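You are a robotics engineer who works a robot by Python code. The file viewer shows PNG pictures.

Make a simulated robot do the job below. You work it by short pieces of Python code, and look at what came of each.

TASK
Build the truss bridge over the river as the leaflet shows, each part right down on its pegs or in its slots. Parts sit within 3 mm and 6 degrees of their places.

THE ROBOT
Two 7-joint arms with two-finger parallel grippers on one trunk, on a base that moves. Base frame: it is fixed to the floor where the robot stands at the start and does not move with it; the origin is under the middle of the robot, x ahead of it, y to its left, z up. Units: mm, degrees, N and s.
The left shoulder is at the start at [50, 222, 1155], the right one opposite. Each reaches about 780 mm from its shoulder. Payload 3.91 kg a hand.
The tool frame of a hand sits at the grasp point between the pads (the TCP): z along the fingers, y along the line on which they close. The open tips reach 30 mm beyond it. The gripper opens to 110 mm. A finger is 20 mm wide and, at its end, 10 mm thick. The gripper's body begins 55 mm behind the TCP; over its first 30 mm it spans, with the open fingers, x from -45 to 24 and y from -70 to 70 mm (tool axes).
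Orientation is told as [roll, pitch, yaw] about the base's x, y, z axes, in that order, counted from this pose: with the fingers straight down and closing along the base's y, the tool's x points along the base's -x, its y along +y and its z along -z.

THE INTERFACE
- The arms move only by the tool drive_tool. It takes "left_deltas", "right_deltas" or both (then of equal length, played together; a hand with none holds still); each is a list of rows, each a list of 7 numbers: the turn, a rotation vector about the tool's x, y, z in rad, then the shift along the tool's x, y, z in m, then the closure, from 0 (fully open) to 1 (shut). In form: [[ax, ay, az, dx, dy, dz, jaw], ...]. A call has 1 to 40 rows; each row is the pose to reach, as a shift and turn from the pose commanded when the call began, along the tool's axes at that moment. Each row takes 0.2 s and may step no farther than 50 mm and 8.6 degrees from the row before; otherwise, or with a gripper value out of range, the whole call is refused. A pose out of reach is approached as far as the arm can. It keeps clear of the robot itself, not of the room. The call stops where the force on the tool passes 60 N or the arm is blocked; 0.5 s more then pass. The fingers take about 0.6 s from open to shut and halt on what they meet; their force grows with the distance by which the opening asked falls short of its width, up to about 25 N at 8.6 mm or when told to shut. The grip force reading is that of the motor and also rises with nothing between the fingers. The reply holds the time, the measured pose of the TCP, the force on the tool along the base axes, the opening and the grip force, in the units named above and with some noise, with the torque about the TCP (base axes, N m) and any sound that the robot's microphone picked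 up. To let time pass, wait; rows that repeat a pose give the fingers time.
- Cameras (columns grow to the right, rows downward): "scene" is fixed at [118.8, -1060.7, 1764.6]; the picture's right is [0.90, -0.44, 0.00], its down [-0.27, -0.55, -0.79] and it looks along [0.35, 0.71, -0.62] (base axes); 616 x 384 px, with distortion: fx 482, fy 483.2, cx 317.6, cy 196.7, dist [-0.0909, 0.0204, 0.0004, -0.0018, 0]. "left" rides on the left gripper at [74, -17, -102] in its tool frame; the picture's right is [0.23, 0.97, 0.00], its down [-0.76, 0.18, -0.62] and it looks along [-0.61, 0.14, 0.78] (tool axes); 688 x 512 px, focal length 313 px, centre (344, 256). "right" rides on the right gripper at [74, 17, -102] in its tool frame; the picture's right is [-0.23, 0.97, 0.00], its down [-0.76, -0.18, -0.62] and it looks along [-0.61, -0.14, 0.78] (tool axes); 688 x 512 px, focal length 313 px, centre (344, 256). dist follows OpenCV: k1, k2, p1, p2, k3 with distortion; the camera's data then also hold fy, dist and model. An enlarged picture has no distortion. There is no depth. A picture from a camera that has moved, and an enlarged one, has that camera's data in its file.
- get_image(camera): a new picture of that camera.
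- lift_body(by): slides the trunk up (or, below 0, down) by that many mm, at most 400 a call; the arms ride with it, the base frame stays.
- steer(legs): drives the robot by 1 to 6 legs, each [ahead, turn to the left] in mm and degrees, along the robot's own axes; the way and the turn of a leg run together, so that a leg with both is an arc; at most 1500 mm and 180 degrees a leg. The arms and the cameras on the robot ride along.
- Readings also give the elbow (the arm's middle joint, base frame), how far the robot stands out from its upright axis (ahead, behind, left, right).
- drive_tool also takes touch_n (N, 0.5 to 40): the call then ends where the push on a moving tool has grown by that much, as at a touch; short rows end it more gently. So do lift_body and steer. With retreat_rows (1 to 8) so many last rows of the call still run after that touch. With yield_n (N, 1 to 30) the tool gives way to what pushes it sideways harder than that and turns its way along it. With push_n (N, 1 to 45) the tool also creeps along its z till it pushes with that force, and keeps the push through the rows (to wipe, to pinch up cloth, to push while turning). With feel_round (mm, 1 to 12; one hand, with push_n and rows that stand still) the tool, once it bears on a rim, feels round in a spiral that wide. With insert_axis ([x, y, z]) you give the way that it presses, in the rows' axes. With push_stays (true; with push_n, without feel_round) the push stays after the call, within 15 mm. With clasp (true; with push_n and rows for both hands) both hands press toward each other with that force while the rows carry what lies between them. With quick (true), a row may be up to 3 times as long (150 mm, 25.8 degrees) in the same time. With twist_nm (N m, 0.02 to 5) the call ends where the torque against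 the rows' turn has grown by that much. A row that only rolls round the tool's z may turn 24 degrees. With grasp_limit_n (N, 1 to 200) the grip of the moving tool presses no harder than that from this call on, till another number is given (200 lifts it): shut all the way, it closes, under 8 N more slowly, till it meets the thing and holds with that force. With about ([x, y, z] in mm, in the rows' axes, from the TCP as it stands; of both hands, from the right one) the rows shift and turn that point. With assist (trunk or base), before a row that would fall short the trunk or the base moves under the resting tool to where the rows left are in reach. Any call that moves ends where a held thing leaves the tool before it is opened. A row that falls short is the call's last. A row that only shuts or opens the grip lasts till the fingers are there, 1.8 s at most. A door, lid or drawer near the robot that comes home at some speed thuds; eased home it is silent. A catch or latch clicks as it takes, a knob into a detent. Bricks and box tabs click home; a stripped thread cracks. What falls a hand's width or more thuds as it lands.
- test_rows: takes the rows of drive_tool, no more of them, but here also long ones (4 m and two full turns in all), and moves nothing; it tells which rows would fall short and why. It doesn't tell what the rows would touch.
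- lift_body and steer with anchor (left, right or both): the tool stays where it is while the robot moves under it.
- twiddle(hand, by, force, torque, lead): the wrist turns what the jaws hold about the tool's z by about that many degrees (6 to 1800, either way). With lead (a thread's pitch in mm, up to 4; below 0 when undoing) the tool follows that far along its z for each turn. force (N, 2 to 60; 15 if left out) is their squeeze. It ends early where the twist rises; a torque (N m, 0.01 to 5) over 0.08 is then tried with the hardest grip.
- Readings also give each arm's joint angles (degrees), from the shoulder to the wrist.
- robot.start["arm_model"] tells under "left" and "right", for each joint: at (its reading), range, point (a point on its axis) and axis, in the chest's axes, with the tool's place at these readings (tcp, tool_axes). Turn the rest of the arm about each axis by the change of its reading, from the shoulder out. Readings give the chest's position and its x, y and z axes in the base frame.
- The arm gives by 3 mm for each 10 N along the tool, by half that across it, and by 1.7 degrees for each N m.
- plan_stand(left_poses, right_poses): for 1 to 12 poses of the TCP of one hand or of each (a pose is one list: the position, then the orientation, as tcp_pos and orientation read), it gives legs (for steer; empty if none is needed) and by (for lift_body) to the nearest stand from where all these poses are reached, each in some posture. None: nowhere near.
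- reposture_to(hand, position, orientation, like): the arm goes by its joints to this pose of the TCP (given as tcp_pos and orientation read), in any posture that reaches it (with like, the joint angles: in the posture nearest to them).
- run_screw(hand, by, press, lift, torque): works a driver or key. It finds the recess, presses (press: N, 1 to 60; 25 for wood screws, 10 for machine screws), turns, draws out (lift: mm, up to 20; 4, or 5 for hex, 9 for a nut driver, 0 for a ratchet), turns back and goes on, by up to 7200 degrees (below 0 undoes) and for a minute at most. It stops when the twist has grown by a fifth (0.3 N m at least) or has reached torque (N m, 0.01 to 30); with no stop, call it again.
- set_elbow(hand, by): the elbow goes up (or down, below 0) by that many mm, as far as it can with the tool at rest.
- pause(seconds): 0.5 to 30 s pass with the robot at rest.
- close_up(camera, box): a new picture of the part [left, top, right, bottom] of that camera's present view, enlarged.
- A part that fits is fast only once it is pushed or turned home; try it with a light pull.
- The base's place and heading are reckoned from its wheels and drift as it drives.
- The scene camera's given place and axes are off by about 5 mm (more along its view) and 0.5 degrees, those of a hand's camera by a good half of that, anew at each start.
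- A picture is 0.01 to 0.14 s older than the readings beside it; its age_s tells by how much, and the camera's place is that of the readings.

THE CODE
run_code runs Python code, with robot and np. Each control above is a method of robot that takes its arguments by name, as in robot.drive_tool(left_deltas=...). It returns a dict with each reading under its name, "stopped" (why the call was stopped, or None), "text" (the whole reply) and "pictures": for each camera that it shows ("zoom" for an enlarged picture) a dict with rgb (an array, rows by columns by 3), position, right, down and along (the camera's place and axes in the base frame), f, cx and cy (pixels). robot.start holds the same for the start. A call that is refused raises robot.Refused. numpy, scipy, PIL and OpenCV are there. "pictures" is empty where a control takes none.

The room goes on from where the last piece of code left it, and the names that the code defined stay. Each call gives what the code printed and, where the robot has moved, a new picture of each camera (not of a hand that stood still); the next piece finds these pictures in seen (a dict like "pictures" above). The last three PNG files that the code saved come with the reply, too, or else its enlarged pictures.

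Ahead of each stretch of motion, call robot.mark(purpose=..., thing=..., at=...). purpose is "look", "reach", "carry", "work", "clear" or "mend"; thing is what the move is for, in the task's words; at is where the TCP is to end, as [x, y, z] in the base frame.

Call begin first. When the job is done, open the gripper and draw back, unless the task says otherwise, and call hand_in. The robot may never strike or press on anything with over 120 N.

Request:
begin()

```text
The code runs in /workdir/runs/start0.
time: 0.0
left_tcp_pos: [461.1, 75.7, 1171.1]
left_orientation: [0.1, 0.0, 0.0]
left_wrist_force: [-0.5, 0.8, -0.6]
left_torque: [-0.01, 0.02, -0.02]
left_width: 110.2
left_grasp_force: 0.2
left_joint angles: [114.1, 20.1, -86.0, 77.3, -70.0, 106.5, -119.1]
left_elbow: [314.5, 305.0, 1272.0]
right_tcp_pos: [344.3, -314.3, 1088.0]
right_orientation: [0.1, 0.0, 0.0]
right_wrist_force: [0.2, 0.2, 0.8]
right_torque: [0.02, 0.01, 0.0]
right_width: 110.1
right_grasp_force: 0.1
right_joint angles: [-11.5, 123.3, 20.8, 119.0, 122.0, -80.1, 35.8]
right_elbow: [103.2, -466.9, 1317.9]
trunk travel left (down, up): [-397.0, 85.0]
robot x, y, heading: [-0.7, -3.1, -0.1]
stands out: [507.0, 293.0, 369.0, 542.0]
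chest position: [-0.1, 0.1, 1154.2]
chest axes: [[1.0, 0.0, 0.0], [0.0, 1.0, 0.0], [0.0, 0.0, 1.0]]
at 0 s; pictures: scene, right, left
```

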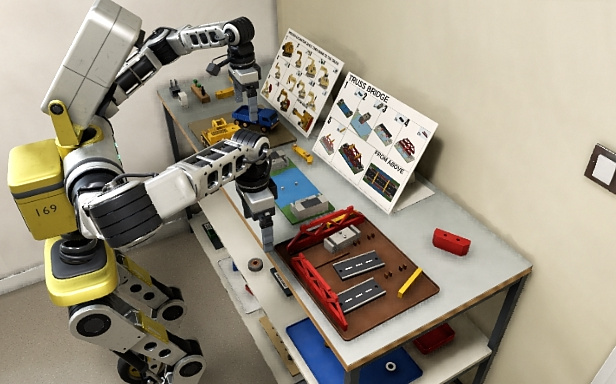

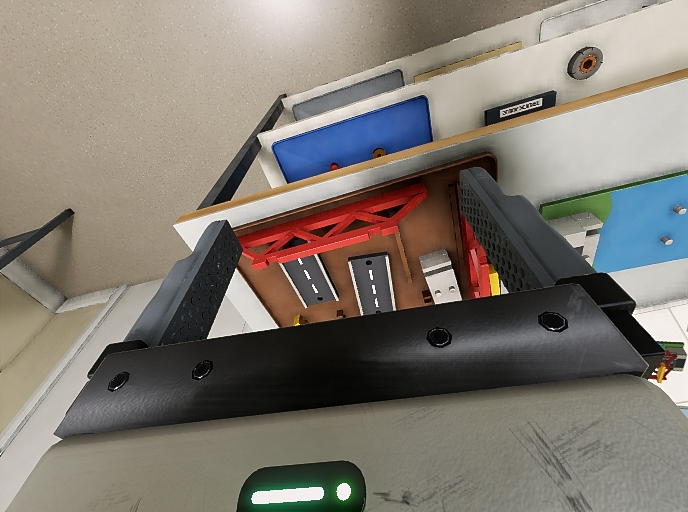

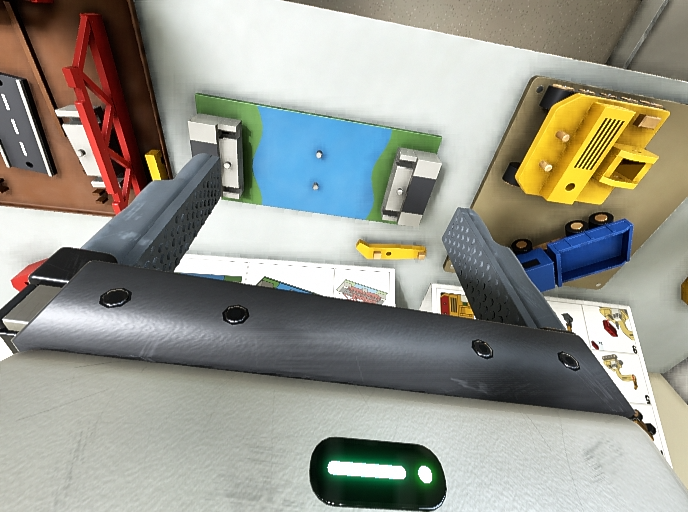

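```python
from PIL import Image
import cv2, json
def save(p,name,scale=1):
    im=Image.fromarray(p['rgb'])
    if scale!=1: im=im.resize((int(im.width*scale),int(im.height*scale)),Image.LANCZOS)
    im.save(name)
r=robot.close_up(camera='scene',box=[310,65,445,220])
print(r.keys()); print({k:v for k,v in r['pictures']['zoom'].items() if k!='rgb'}, r['pictures']['zoom']['rgb'].shape)
save(r['pictures']['zoom'],'a.png',2)
r=robot.close_up(camera='scene',box=[265,195,450,345])
save(r['pictures']['zoom'],'b.png',2)
print(robot.start.keys())
print(robot.start['arm_model'])
```

```text
dict_keys(['stopped', 'text', '2.46 times; it has an f, cx and cy of its own', 'pictures'])
{'position': array([  118.8, -1060.7,  1764.6]), 'right': array([ 0.8973, -0.4414,  0.    ]), 'down': array([-0.2723, -0.5537, -0.787 ]), 'along': array([ 0.3474,  0.7061, -0.617 ]), 'f': 1184.5, 'cx': 158.2, 'cy': 327.4, 'age_s': 0.022} (385, 616, 3)
dict_keys(['stopped', 'text', 'time', 'left_tcp_pos', 'left_orientation', 'left_wrist_force', 'left_torque', 'left_width', 'left_grasp_force', 'left_joint angles', 'left_elbow', 'right_tcp_pos', 'right_orientation', 'right_wrist_force', 'right_torque', 'right_width', 'right_grasp_force', 'right_joint angles', 'right_elbow', 'trunk travel left (down, up)', 'robot x, y, heading', 'stands out', 'chest position', 'chest axes', 'pictures', 'arm_model'])
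{'left': {'at': [114.08, 20.09, -85.97, 77.26, -69.96, 106.45, -119.06], 'range': [[-66.0, 170.0], [-23.0, 147.0], [-147.0, 147.0], [2.0, 144.0], [-164.0, 164.0], [-115.0, 115.0], [-172.0, 172.0]], 'point': [[50.0, 157.8, 0.0], [50.0, 222.2, 0.0], [126.6, 252.9, 34.2], [310.9, 305.7, 118.1], [369.3, 239.4, 150.8], [460.6, 75.2, 206.3], [460.6, 75.2, 151.3]], 'axis': [[0.0, -1.0, 0.0], [-0.408, 0.0, 0.913], [-0.8574, -0.3435, -0.3832], [0.429, -0.066, -0.9009], [-0.4663, 0.838, -0.2835], [0.8738, 0.4863, 0.0001], [-0.0003, 0.0002, 1.0]], 'slides': [False, False, False, False, False, False, False], 'tcp': [460.7, 75.2, 16.3], 'tool_axes': [[-1.0, -0.0006, -0.0003], [-0.0006, 1.0, -0.0002], [0.0003, -0.0002, -1.0]]}, 'right': {'at': [-11.53, 123.33, 20.78, 119.02, 121.96, -80.13, 35.79], 'range': [[-66.0, 170.0], [-23.0, 147.0], [-147.0, 147.0], [2.0, 144.0], [-164.0, 164.0], [-115.0, 115.0], [-172.0, 172.0]], 'point': [[50.0, -157.8, 0.0], [50.0, -222.2, 0.0], [59.8, -296.8, 48.1], [102.2, -467.0, 162.3], [187.3, -426.7, 157.0], [343.9, -313.9, 123.5], [343.9, -313.8, 68.5]], 'axis': [[0.0, -1.0, 0.0], [-0.9798, 0.0, 0.2], [0.1099, -0.8356, 0.5383], [-0.1914, 0.5137, 0.8364], [0.7996, 0.5758, -0.1707], [0.5843, -0.8116, -0.0008], [0.0001, 0.0011, -1.0]], 'slides': [False, False, False, False, False, False, False], 'tcp': [343.9, -313.7, -66.5], 'tool_axes': [[-1.0, 0.0007, -0.0001], [0.0007, 1.0, 0.0011], [0.0001, 0.0011, -1.0]]}}
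at 0 s; pictures: a.png, b.png
```

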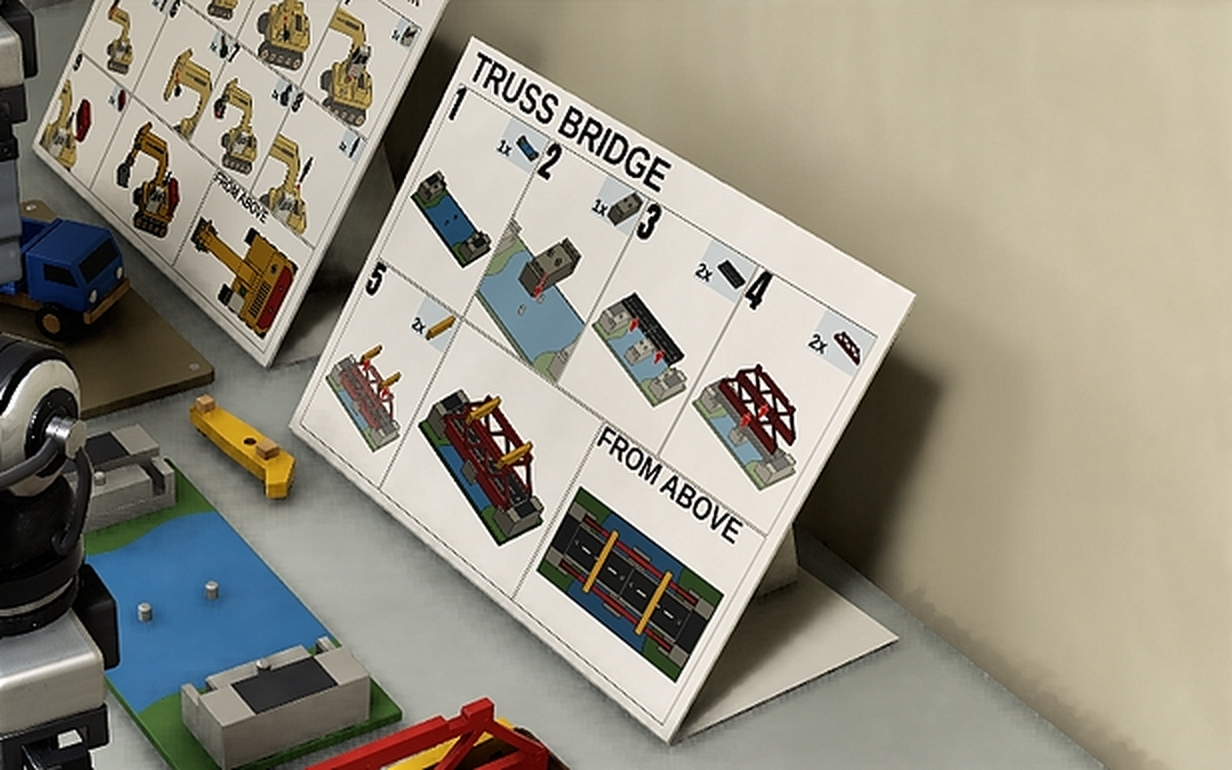

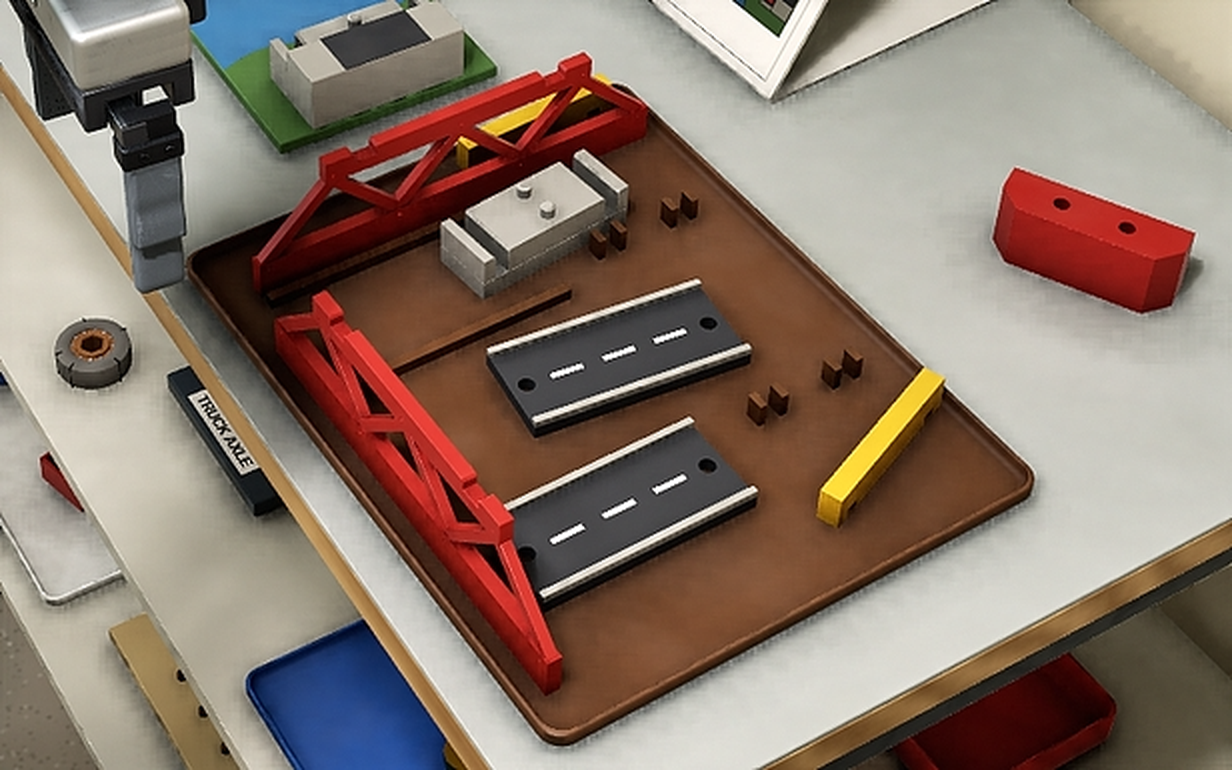

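```python
def zoom(cam,box,name=None,scale=2):
    r=robot.close_up(camera=cam,box=[int(b) for b in box]); p=r['pictures']['zoom']
    if name: save(p,name,scale)
    return p
z1=zoom('scene',[328,85,398,145],'a.png')
z2=zoom('scene',[368,110,432,170],'b.png')
z3=zoom('scene',[316,130,410,205],'c.png')
```

```text
at 0 s; pictures: a.png, b.png, c.png
```

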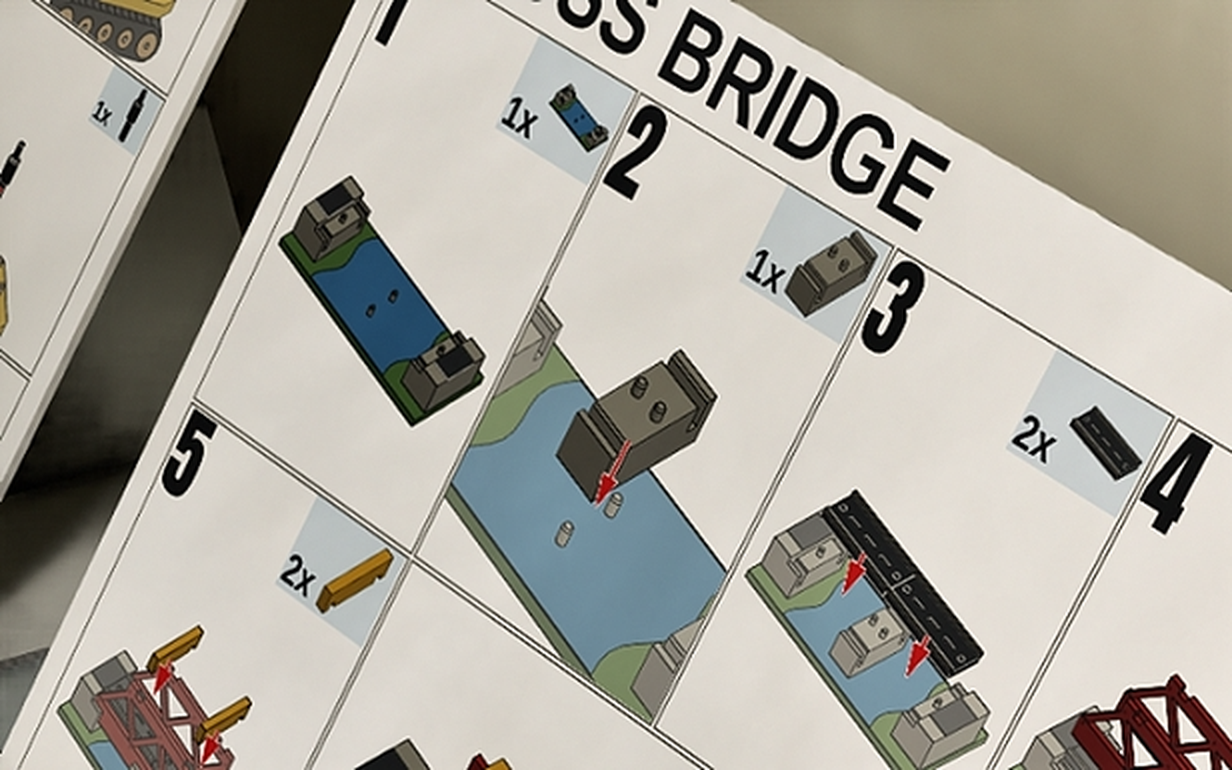

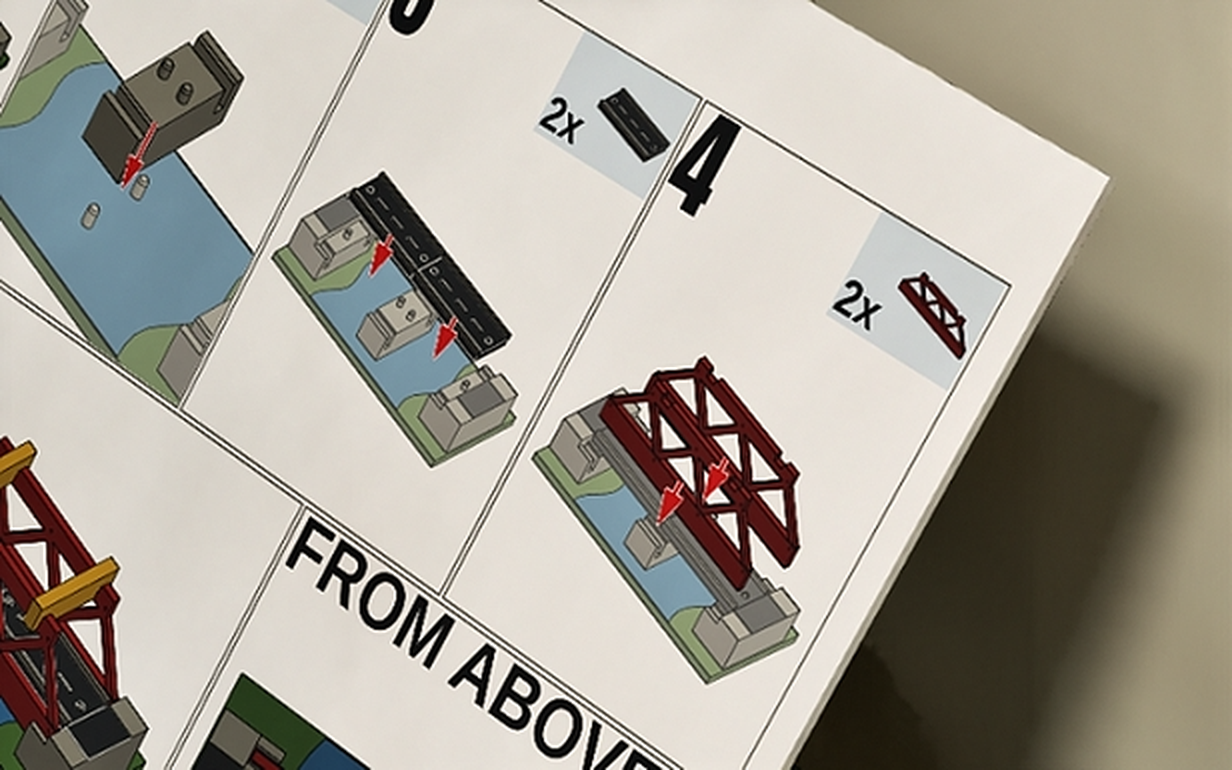

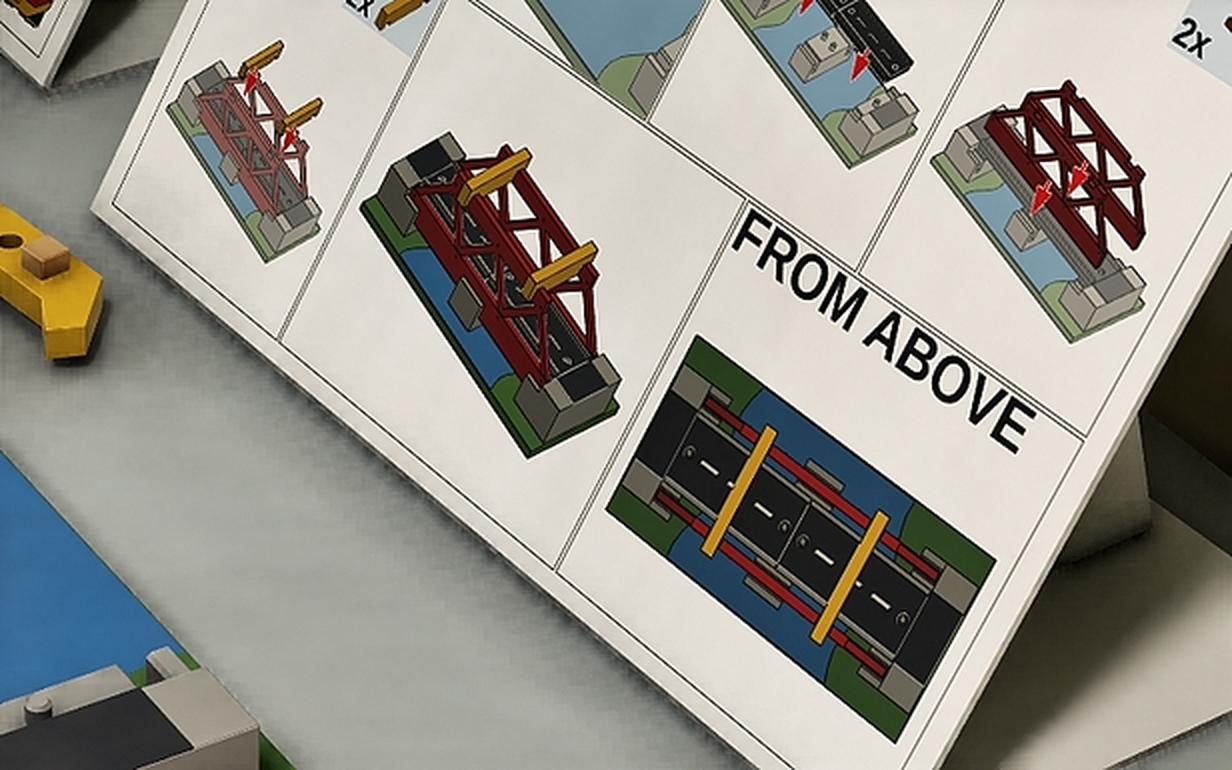

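```python
Lb=zoom('left',[175,70,455,240],'a.png')
Lt=zoom('left',[0,0,240,230],'b.png')
Rt=zoom('right',[230,150,520,340],'c.png')
for p in (Lb,Lt,Rt): print({k:v for k,v in p.items() if k!='rgb'}, p['rgb'].shape)
```

```text
{'position': array([ 385.9,   58.1, 1274.2]), 'right': array([-2.290e-01,  9.734e-01,  2.000e-04]), 'down': array([0.7607, 0.1788, 0.624 ]), 'along': array([ 0.6073,  0.143 , -0.7814]), 'f': 769.1, 'cx': 415.3, 'cy': 504.2, 'age_s': 0.042} (512, 688, 3)
{'position': array([ 385.9,   58.1, 1274.2]), 'right': array([-2.290e-01,  9.734e-01,  2.000e-04]), 'down': array([0.7607, 0.1788, 0.624 ]), 'along': array([ 0.6073,  0.143 , -0.7814]), 'f': 696.8, 'cx': 765.8, 'cy': 569.9, 'age_s': 0.042} (512, 688, 3)
{'position': array([ 268.7, -296.7, 1191.1]), 'right': array([2.289e-01, 9.735e-01, 6.000e-04]), 'down': array([ 0.7612, -0.1794,  0.6231]), 'along': array([ 0.6067, -0.1422, -0.7822]), 'f': 742.6, 'cx': 270.5, 'cy': 282.1, 'age_s': 0.015} (512, 688, 3)
at 0 s; pictures: a.png, b.png, c.png
```

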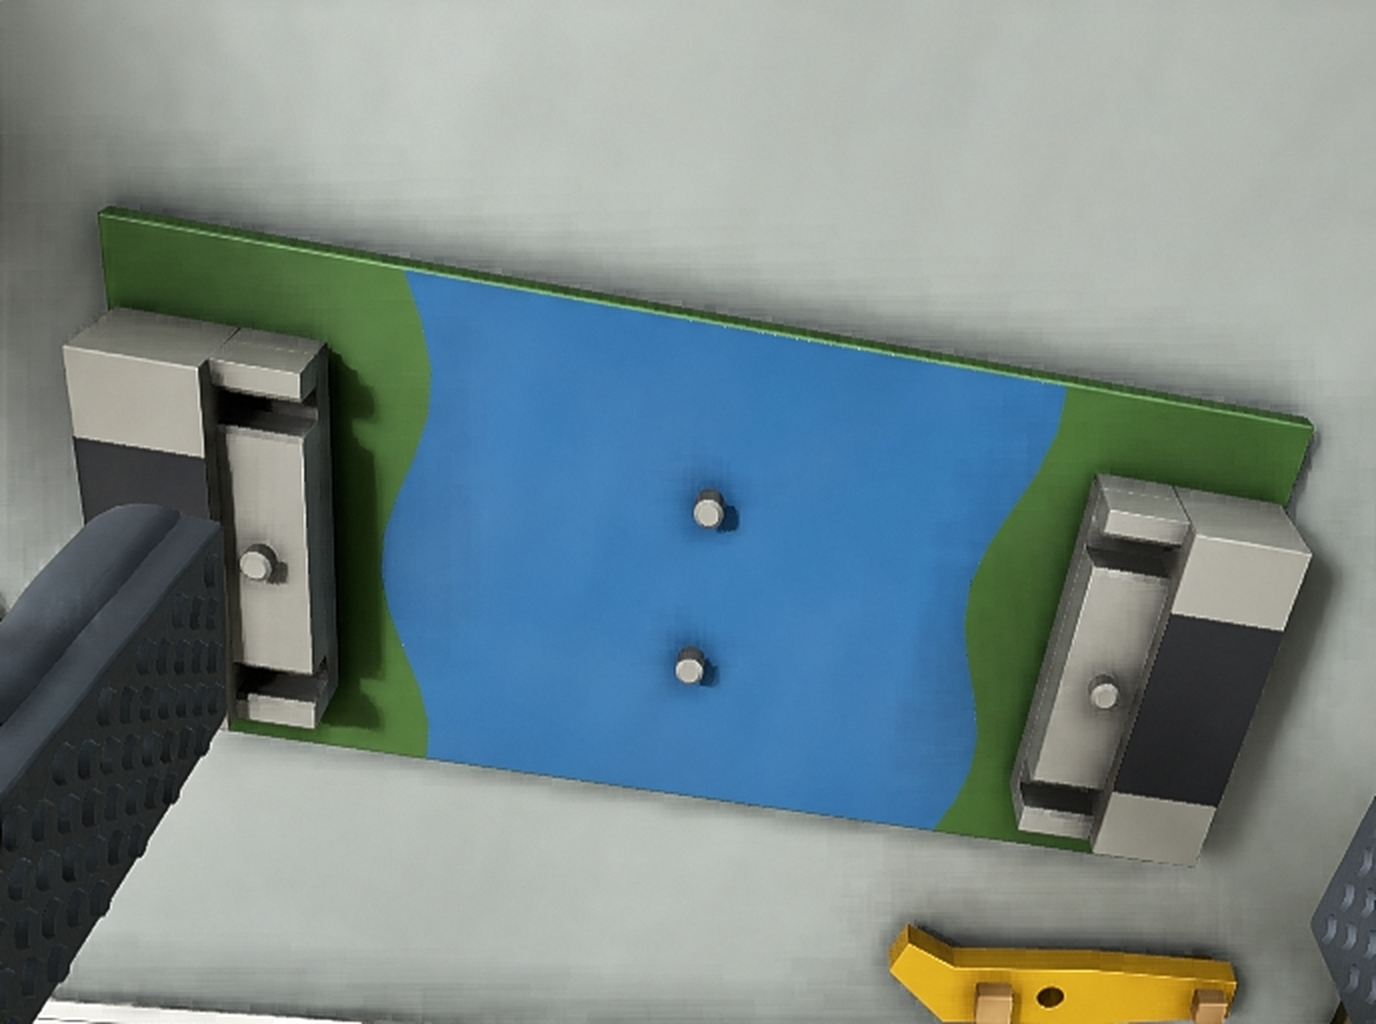

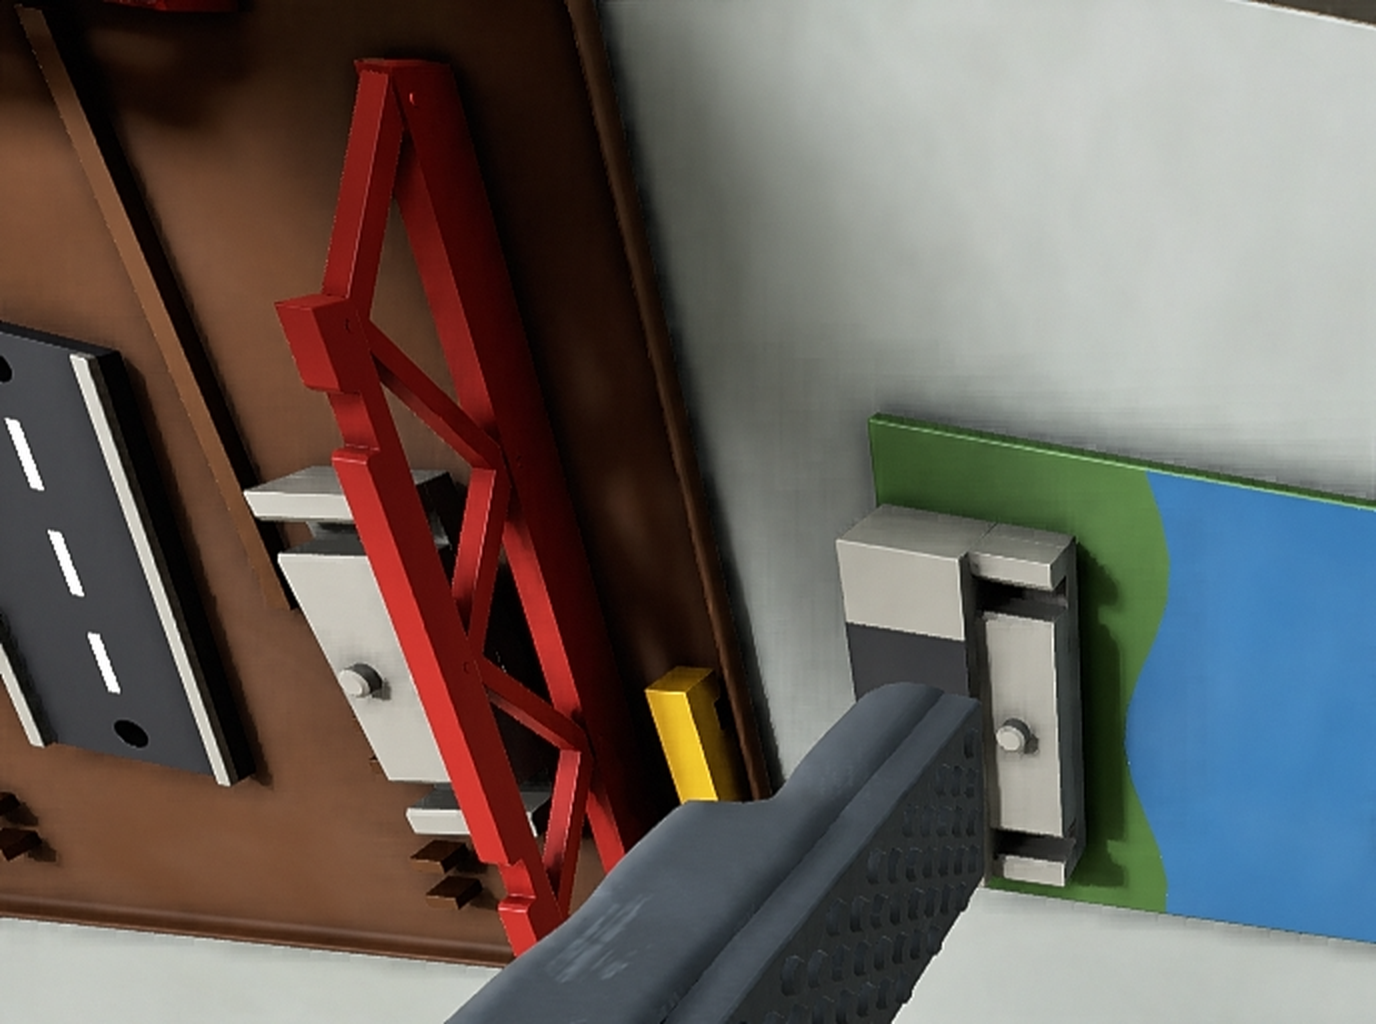

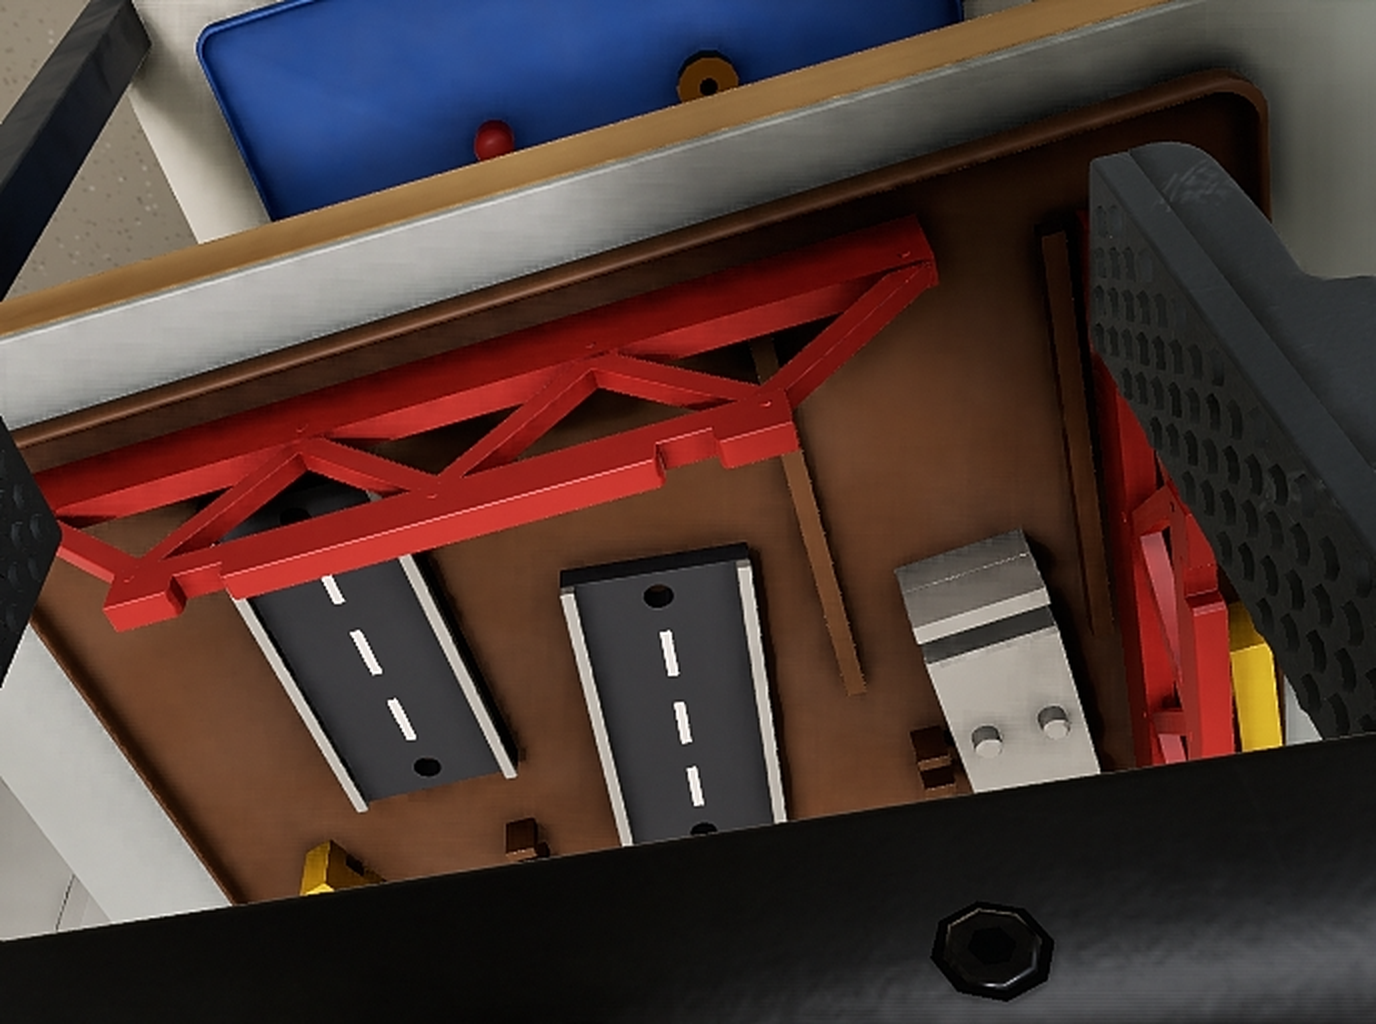

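```python
Sb=zoom('scene',[245,148,348,228],'a.png')
Sp=zoom('scene',[283,198,383,262],'b.png')
Sd=zoom('scene',[322,243,428,315],'c.png')
for p in (Sb,Sp,Sd): print({k:v for k,v in p.items() if k in('f','cx','cy')}, p['rgb'].shape)
```

```text
{'f': 2318.8, 'cx': 409.6, 'cy': 234.3} (385, 616, 3)
{'f': 2894.6, 'cx': 214.6, 'cy': -8.0} (385, 616, 3)
{'f': 2539.7, 'cx': 2.0, 'cy': -243.5} (385, 616, 3)
at 0 s; pictures: a.png, b.png, c.png
```

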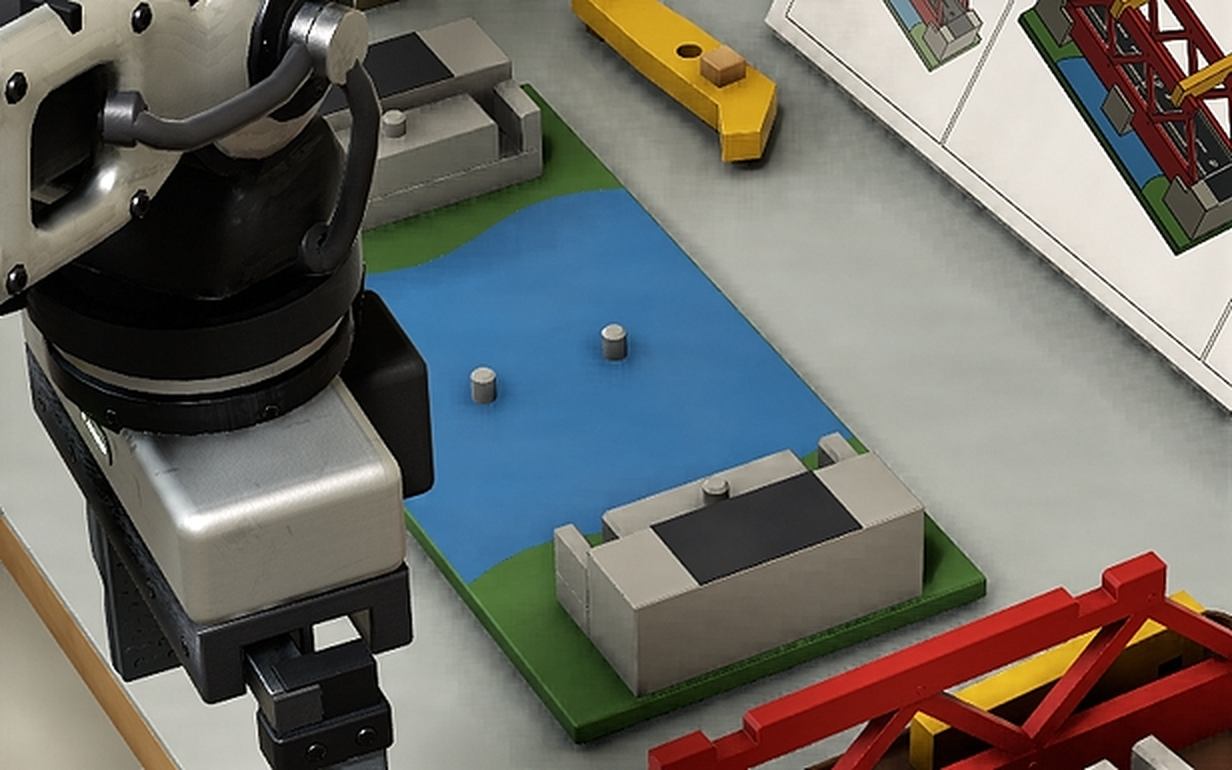

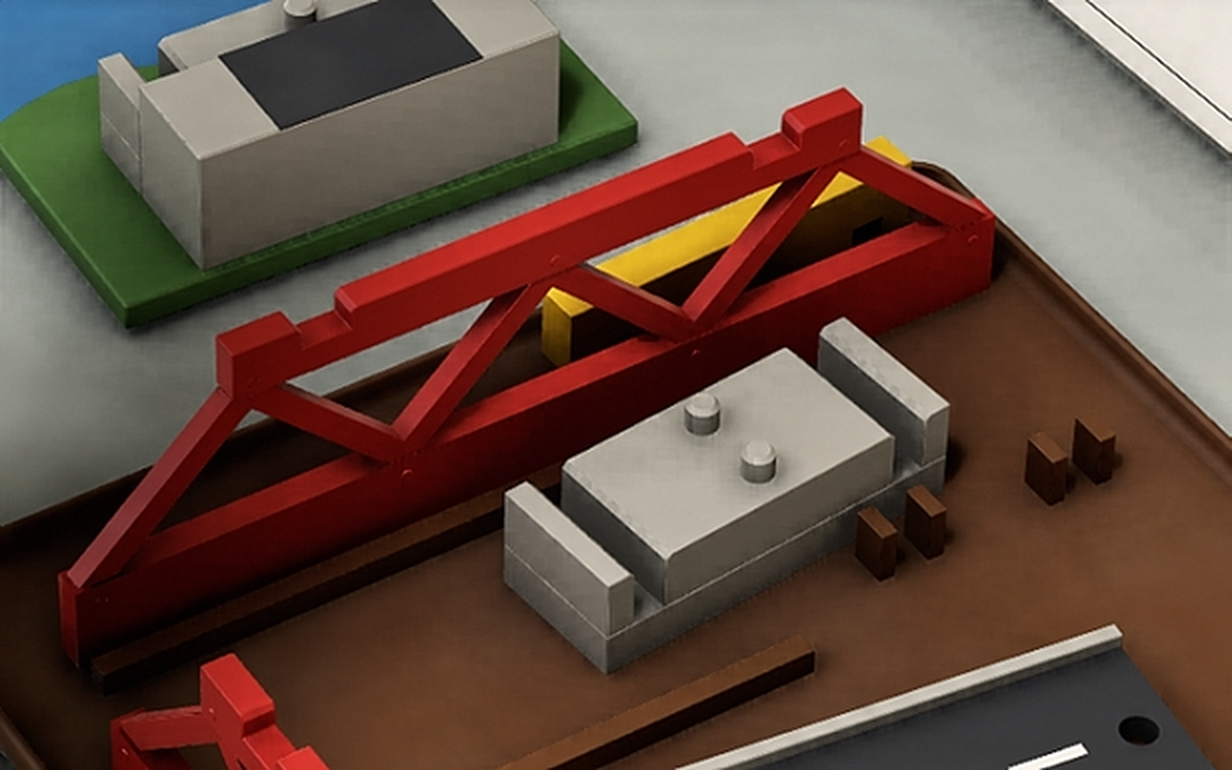

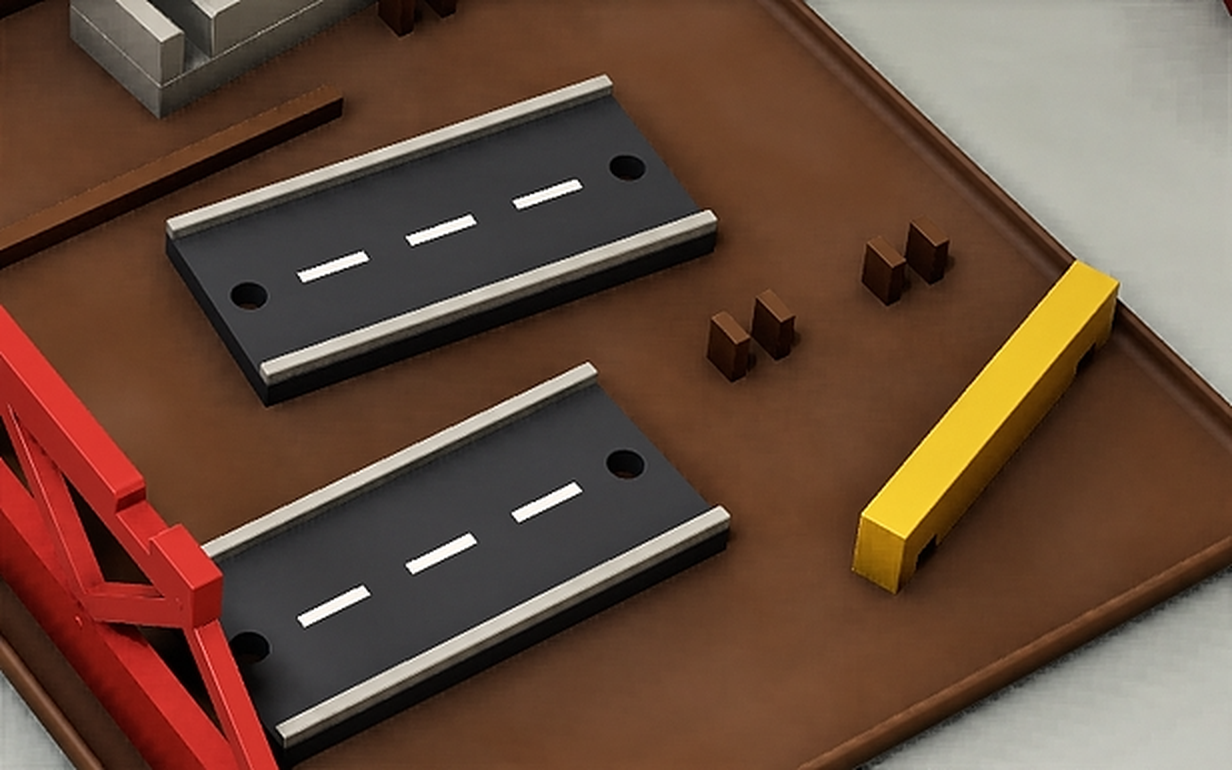

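```python
np.set_printoptions(precision=1,suppress=True,linewidth=150)
def ray(p,u,v,s=2):
    u=u/s; v=v/s
    d=np.array(p['along'])+np.array(p['right'])*(u-p['cx'])/p['f']+np.array(p['down'])*(v-p['cy'])/p.get('fy',p['f'])
    return np.array(p['position'],float), d/np.linalg.norm(d)
def tri(*rays):
    A=np.zeros((3,3));b=np.zeros(3)
    for o,d in rays:
        M=np.eye(3)-np.outer(d,d);A+=M;b+=M@o
    X=np.linalg.solve(A,b)
    return X,[round(float(np.linalg.norm(np.cross(X-o,d))),1) for o,d in rays]
def onz(p,u,v,z,s=2):
    o,d=ray(p,u,v,s); return o+d*(z-o[2])/d[2]
def proj(p,X,s=2):
    Y=np.array(X,float)-p['position']; zz=Y@p['along']
    return np.stack([p['cx']+p['f']*(Y@p['right'])/zz, p['cy']+p.get('fy',p['f'])*(Y@p['down'])/zz],-1)*s
print('river peg near',*tri(ray(Sb,483,375),ray(Lb,708,513)))
print('river peg far',*tri(ray(Sb,614,331),ray(Lb,689,670)))
print('abut R peg',*tri(ray(Sb,715,484),ray(Lb,255,565)))
print('abut L peg',*tri(ray(Sb,394,117),ray(Lb,1104,694)))
print('base corner near R',*tri(ray(Sb,577,726),ray(Lb,99,213)))
print('abut R top corner',*tri(ray(Sb,636,608),ray(Lb,64,346)))
print('abut L top far corner',*tri(ray(Sb,472,18),ray(Lb,1196,864)))
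print('pier peg R',*tri(ray(Sp,758,450),ray(Lt,354,682),ray(Rt,988,743)))
print('pier peg L',*tri(ray(Sp,702,403),ray(Rt,1056,724)))
print('deck1 far hole',*tri(ray(Sd,627,167),ray(Lt,130,733)))
print('deck1 near hole',*tri(ray(Sd,248,296),ray(Rt,657,596)))
print('deck2 far hole',*tri(ray(Sd,625,464),ray(Rt,427,767)))
print('deck1 mid dash',*tri(ray(Sd,441,230),ray(Lt,66,563),ray(Rt,682,722)))
print('deck1 mid dash LR',*tri(ray(Lt,66,563),ray(Rt,682,722)))
print('deck2 mid dash',*tri(ray(Sd,441,553),ray(Rt,366,652)))
```

```text
river peg near [547.5  61.2 863.8] [2.4, 2.4]
river peg far [595.1  64.3 863.4] [2.7, 2.7]
abut R peg [578.1 -51.7 888.4] [1.9, 1.9]
abut L peg [564.1 176.9 888.6] [3.5, 3.5]
base corner near R [510.3 -99.  854.5] [1.6, 1.6]
abut R top corner [531.9 -95.7 889.5] [1.6, 1.6]
abut L top far corner [612.2 223.6 887.2] [3.8, 3.8]
pier peg R [ 606.  -237.5  881.4] [2.3, 1.3, 2.6]
pier peg L [ 600.2 -220.2  884.7] [1.7, 1.7]
deck1 far hole [ 652.7 -326.7  856.6] [0.0, 0.0]
deck1 near hole [ 545.2 -326.7  860.2] [0.5, 0.5]
deck2 far hole [ 599.2 -411.5  859.3] [0.5, 0.5]
deck1 mid dash [ 600.  -326.8  856.9] [1.3, 1.3, 2.1]
deck1 mid dash LR [ 602.4 -328.9  853.4] [0.7, 0.7]
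deck2 mid dash [ 547.3 -415.7  859.4] [0.5, 0.5]
at 0 s; pictures: none, as the robot has not moved
```

```python
St=zoom('scene',[282,245,362,338],'a.png')
Sr=zoom('scene',[30,215,300,384],'b.png')
print('trussA top near end R corner',*tri(ray(Sp,231,352),ray(Lt,275,302)))
print('trussA notch1 far edge',*tri(ray(Sp,355,305),ray(Lt,333,460),ray(Rt,1193,612)))
print('trussA notch2 near edge',*tri(ray(Sp,747,147),ray(Lt,481,862)))
print('beam1 near top R',*tri(ray(Sp,571,316),ray(Lt,646,690)))
print('beam2 near top',*tri(ray(Sd,903,538),ray(Rt,301,893)))
for uv in [(0,335),(1200,0)]: print('table edge',onz(Rt,*uv,846))
for uv in [(861,514),(903,538),(1119,282),(1076,260)]: print('beam2',onz(Sd,*uv,870))
for uv in [(563,466),(668,555),(893,435),(785,347)]: print('pier',onz(Sp,*uv,876))
for uv in [(217,335),(231,352),(862,103),(843,87)]: print('trussA',onz(Sp,*uv,928))
poses=[[603,-229,890,0,0,12],[571,63,893,0,0,3.5],[600,-327,882,0,0,0],[547,-416,882,0,0,5],[567,125,915,0,0,93.5],[567,125,1000,0,0,93.5],[608,65,1030,0,0,93.5],[660,-490,885,0,0,25],[450,-370,940,0,0,90],[568,120,1000,0,0,3.5]]
r=robot.plan_stand(right_poses=poses); print(r['text'])
```

```text
trussA top near end R corner [ 494.8 -196.9  924.4] [1.0, 1.0]
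trussA notch1 far edge [ 526.6 -196.   923.1] [1.9, 1.2, 2.3]
trussA notch2 near edge [ 629.8 -184.5  923.7] [0.7, 0.7]
beam1 near top R [ 596.7 -162.6  867.9] [1.0, 1.0]
beam2 near top [ 638.3 -465.9  869.7] [1.0, 1.0]
table edge [ 428.1 -481.   846. ]
table edge [ 410.7 -175.4  846. ]
beam2 [ 634.6 -455.3  870. ]
beam2 [ 639.2 -465.4  870. ]
beam2 [ 730.2 -422.2  870. ]
beam2 [ 725.3 -411.8  870. ]
pier [ 568.6 -214.7  876. ]
pier [ 576.2 -250.6  876. ]
pier [ 640.3 -238.5  876. ]
pier [ 632.8 -201.6  876. ]
trussA [ 493.9 -193.9  928. ]
trussA [ 494.3 -200.3  928. ]
trussA [ 659.  -186.4  928. ]
trussA [ 658.  -179.4  928. ]
legs: [[75.0, 0.0], [0.0, 30.0]]
by: 0.0
at 0 s; pictures: scene, a.png, b.png
```

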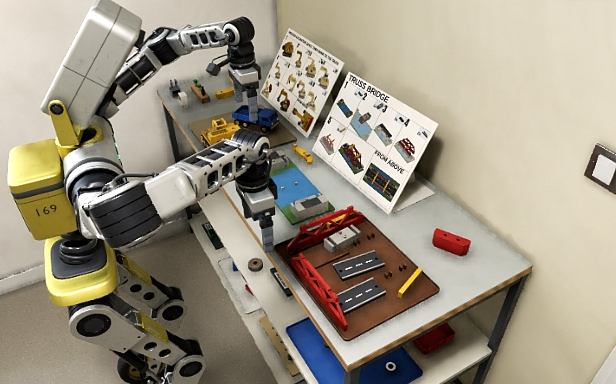

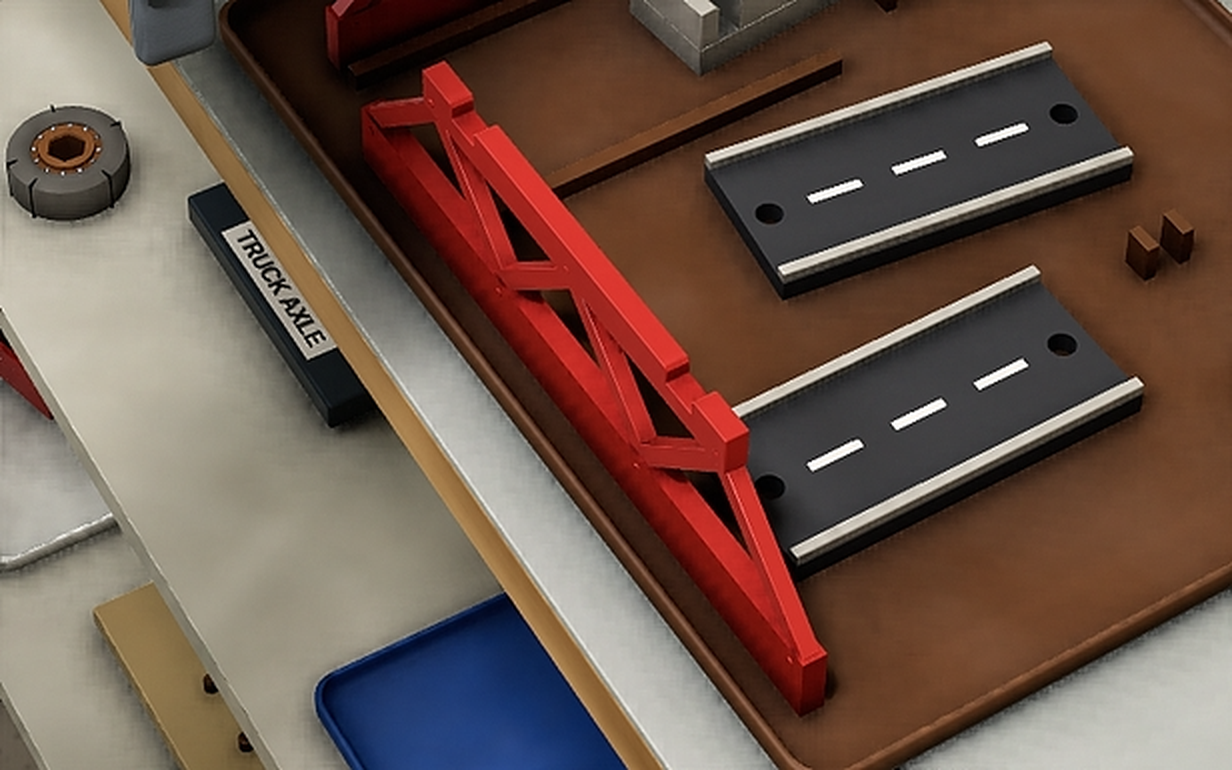

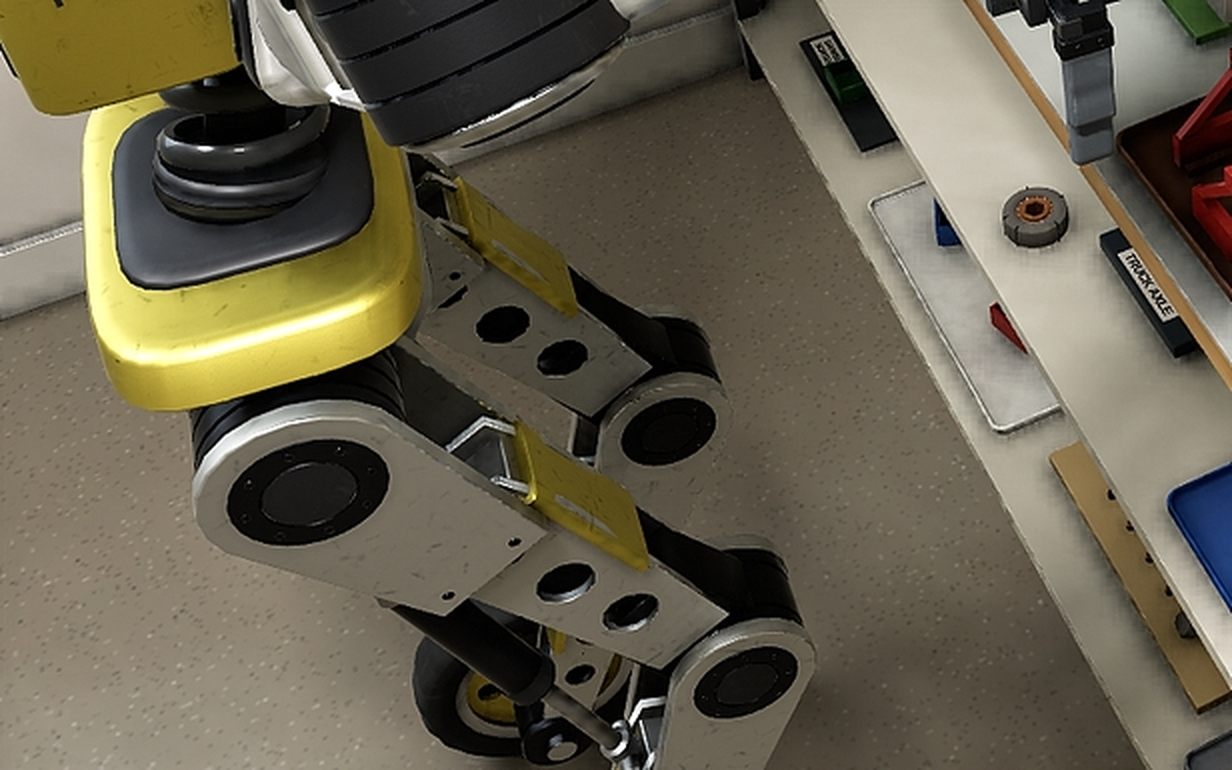

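```python
from scipy.optimize import least_squares
from scipy.spatial.transform import Rotation as Rot, Slerp
def f(v): return np.r_[proj(Sr,[v[0],-v[1],v[2]])-[752,620],proj(Sr,[v[0],v[1],v[2]])-[660,305]]
s=least_squares(f,[200,150,400]);print('knee top',s.x,s.fun)
o,d=ray(Sr,816,665);print('knee front',o+d*(-s.x[1]-o[1])/d[1])
o,d=ray(Sr,308,492);print('hip',o+d*(-s.x[1]-o[1])/d[1])
print('trussB top',*tri(ray(St,422,69),ray(Rt,794,421)),*tri(ray(St,727,441),ray(Rt,104,610)))
AM=robot.start['arm_model']
def fk(side,q):
    m=AM[side];T=np.eye(4);pts=[]
    for i in range(7):
        a=np.array(m['axis'][i]);a=a/np.linalg.norm(a);p=np.array(m['point'][i])
        pts.append(T[:3,:3]@p+T[:3,3])
        R=Rot.from_rotvec(a*np.radians(q[i]-m['at'][i])).as_matrix()
        M=np.eye(4);M[:3,:3]=R;M[:3,3]=p-R@p;T=T@M
    return T[:3,:3]@np.array(m['tcp'])+T[:3,3], T[:3,:3]@np.array(m['tool_axes']).T, np.array(pts)
R0=np.diag([-1.,1,-1])
def Rof(rpy): return Rot.from_euler('xyz',rpy,degrees=True).as_matrix()@R0
def rpyof(R): return Rot.from_matrix(R@R0.T).as_euler('xyz',degrees=True)
p,R,pts=fk('right',AM['right']['at']);print(p,pts)
q=list(AM['right']['at']);q[3]=2;pts=fk('right',q)[2];print(np.linalg.norm(pts[5]-pts[1]))
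q[3]=25;pts=fk('right',q)[2];print(np.linalg.norm(pts[5]-pts[1]))
```

```text
knee top [149.8 154.2 516.3] [ 4.4 -1.4 -5.1  1.6]
knee front [ 179.8 -154.2  440.1]
hip [ -62.5 -154.2  780.1]
trussB top [ 448.6 -283.7  927.2] [0.5, 0.5] [ 464.9 -447.9  925.4] [0.2, 0.2]
[ 343.9 -313.7  -66.5] [[  50.  -157.8    0. ]
 [  50.  -222.2    0. ]
 [  59.8 -296.8   48.1]
 [ 102.2 -467.   162.3]
 [ 187.3 -426.7  157. ]
 [ 343.9 -313.9  123.5]
 [ 343.9 -313.8   68.5]]
586.2907557500861
580.4555329128194
at 0 s; pictures: none, as the robot has not moved
```

```python
L0a=zoom('left',[355,143,470,229]); L0b=zoom('left',[165,112,280,200]); L0c=zoom('left',[260,128,375,214])
robot.mark(purpose='reach',thing='pier',at=[469,-314,1088])
r=robot.steer(legs=[[125,0]]); print(r['text'])
```

```text
time: 5.6
left_tcp_pos: [571.8, 75.8, 1171.2]
left_orientation: [0.1, 0.0, 0.0]
left_wrist_force: [0.4, -0.4, 0.2]
left_torque: [-0.01, 0.02, 0.0]
left_width: 110.2
left_grasp_force: 0.1
left_joint angles: [114.1, 20.1, -86.0, 77.3, -70.0, 106.5, -119.1]
left_elbow: [422.7, 305.7, 1273.6]
right_tcp_pos: [455.4, -312.8, 1087.6]
right_orientation: [0.1, 0.0, 0.0]
right_wrist_force: [0.9, 0.5, -0.1]
right_torque: [-0.02, -0.03, 0.03]
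right_width: 110.1
right_grasp_force: 0.1
right_joint angles: [-11.5, 123.3, 20.8, 119.0, 122.0, -80.1, 35.8]
right_elbow: [212.8, -469.0, 1317.7]
trunk travel left (down, up): [-397.0, 85.0]
robot x, y, heading: [112.0, -2.0, -0.2]
stands out: [507.0, 293.0, 369.0, 542.0]
chest position: [111.6, -0.6, 1154.7]
chest axes: [[1.0, 0.0002, 0.0], [-0.0002, 1.0, 0.0], [0.0, 0.0, 1.0]]
stops so far: 1
stopped in leg 1: the robot was blocked (the scanner: something stands in the base's way); the commanded pose is now the measured one
at 6 s; pictures: scene, right, left, 017_zoom.png, 018_zoom.png, 019_zoom.png
```

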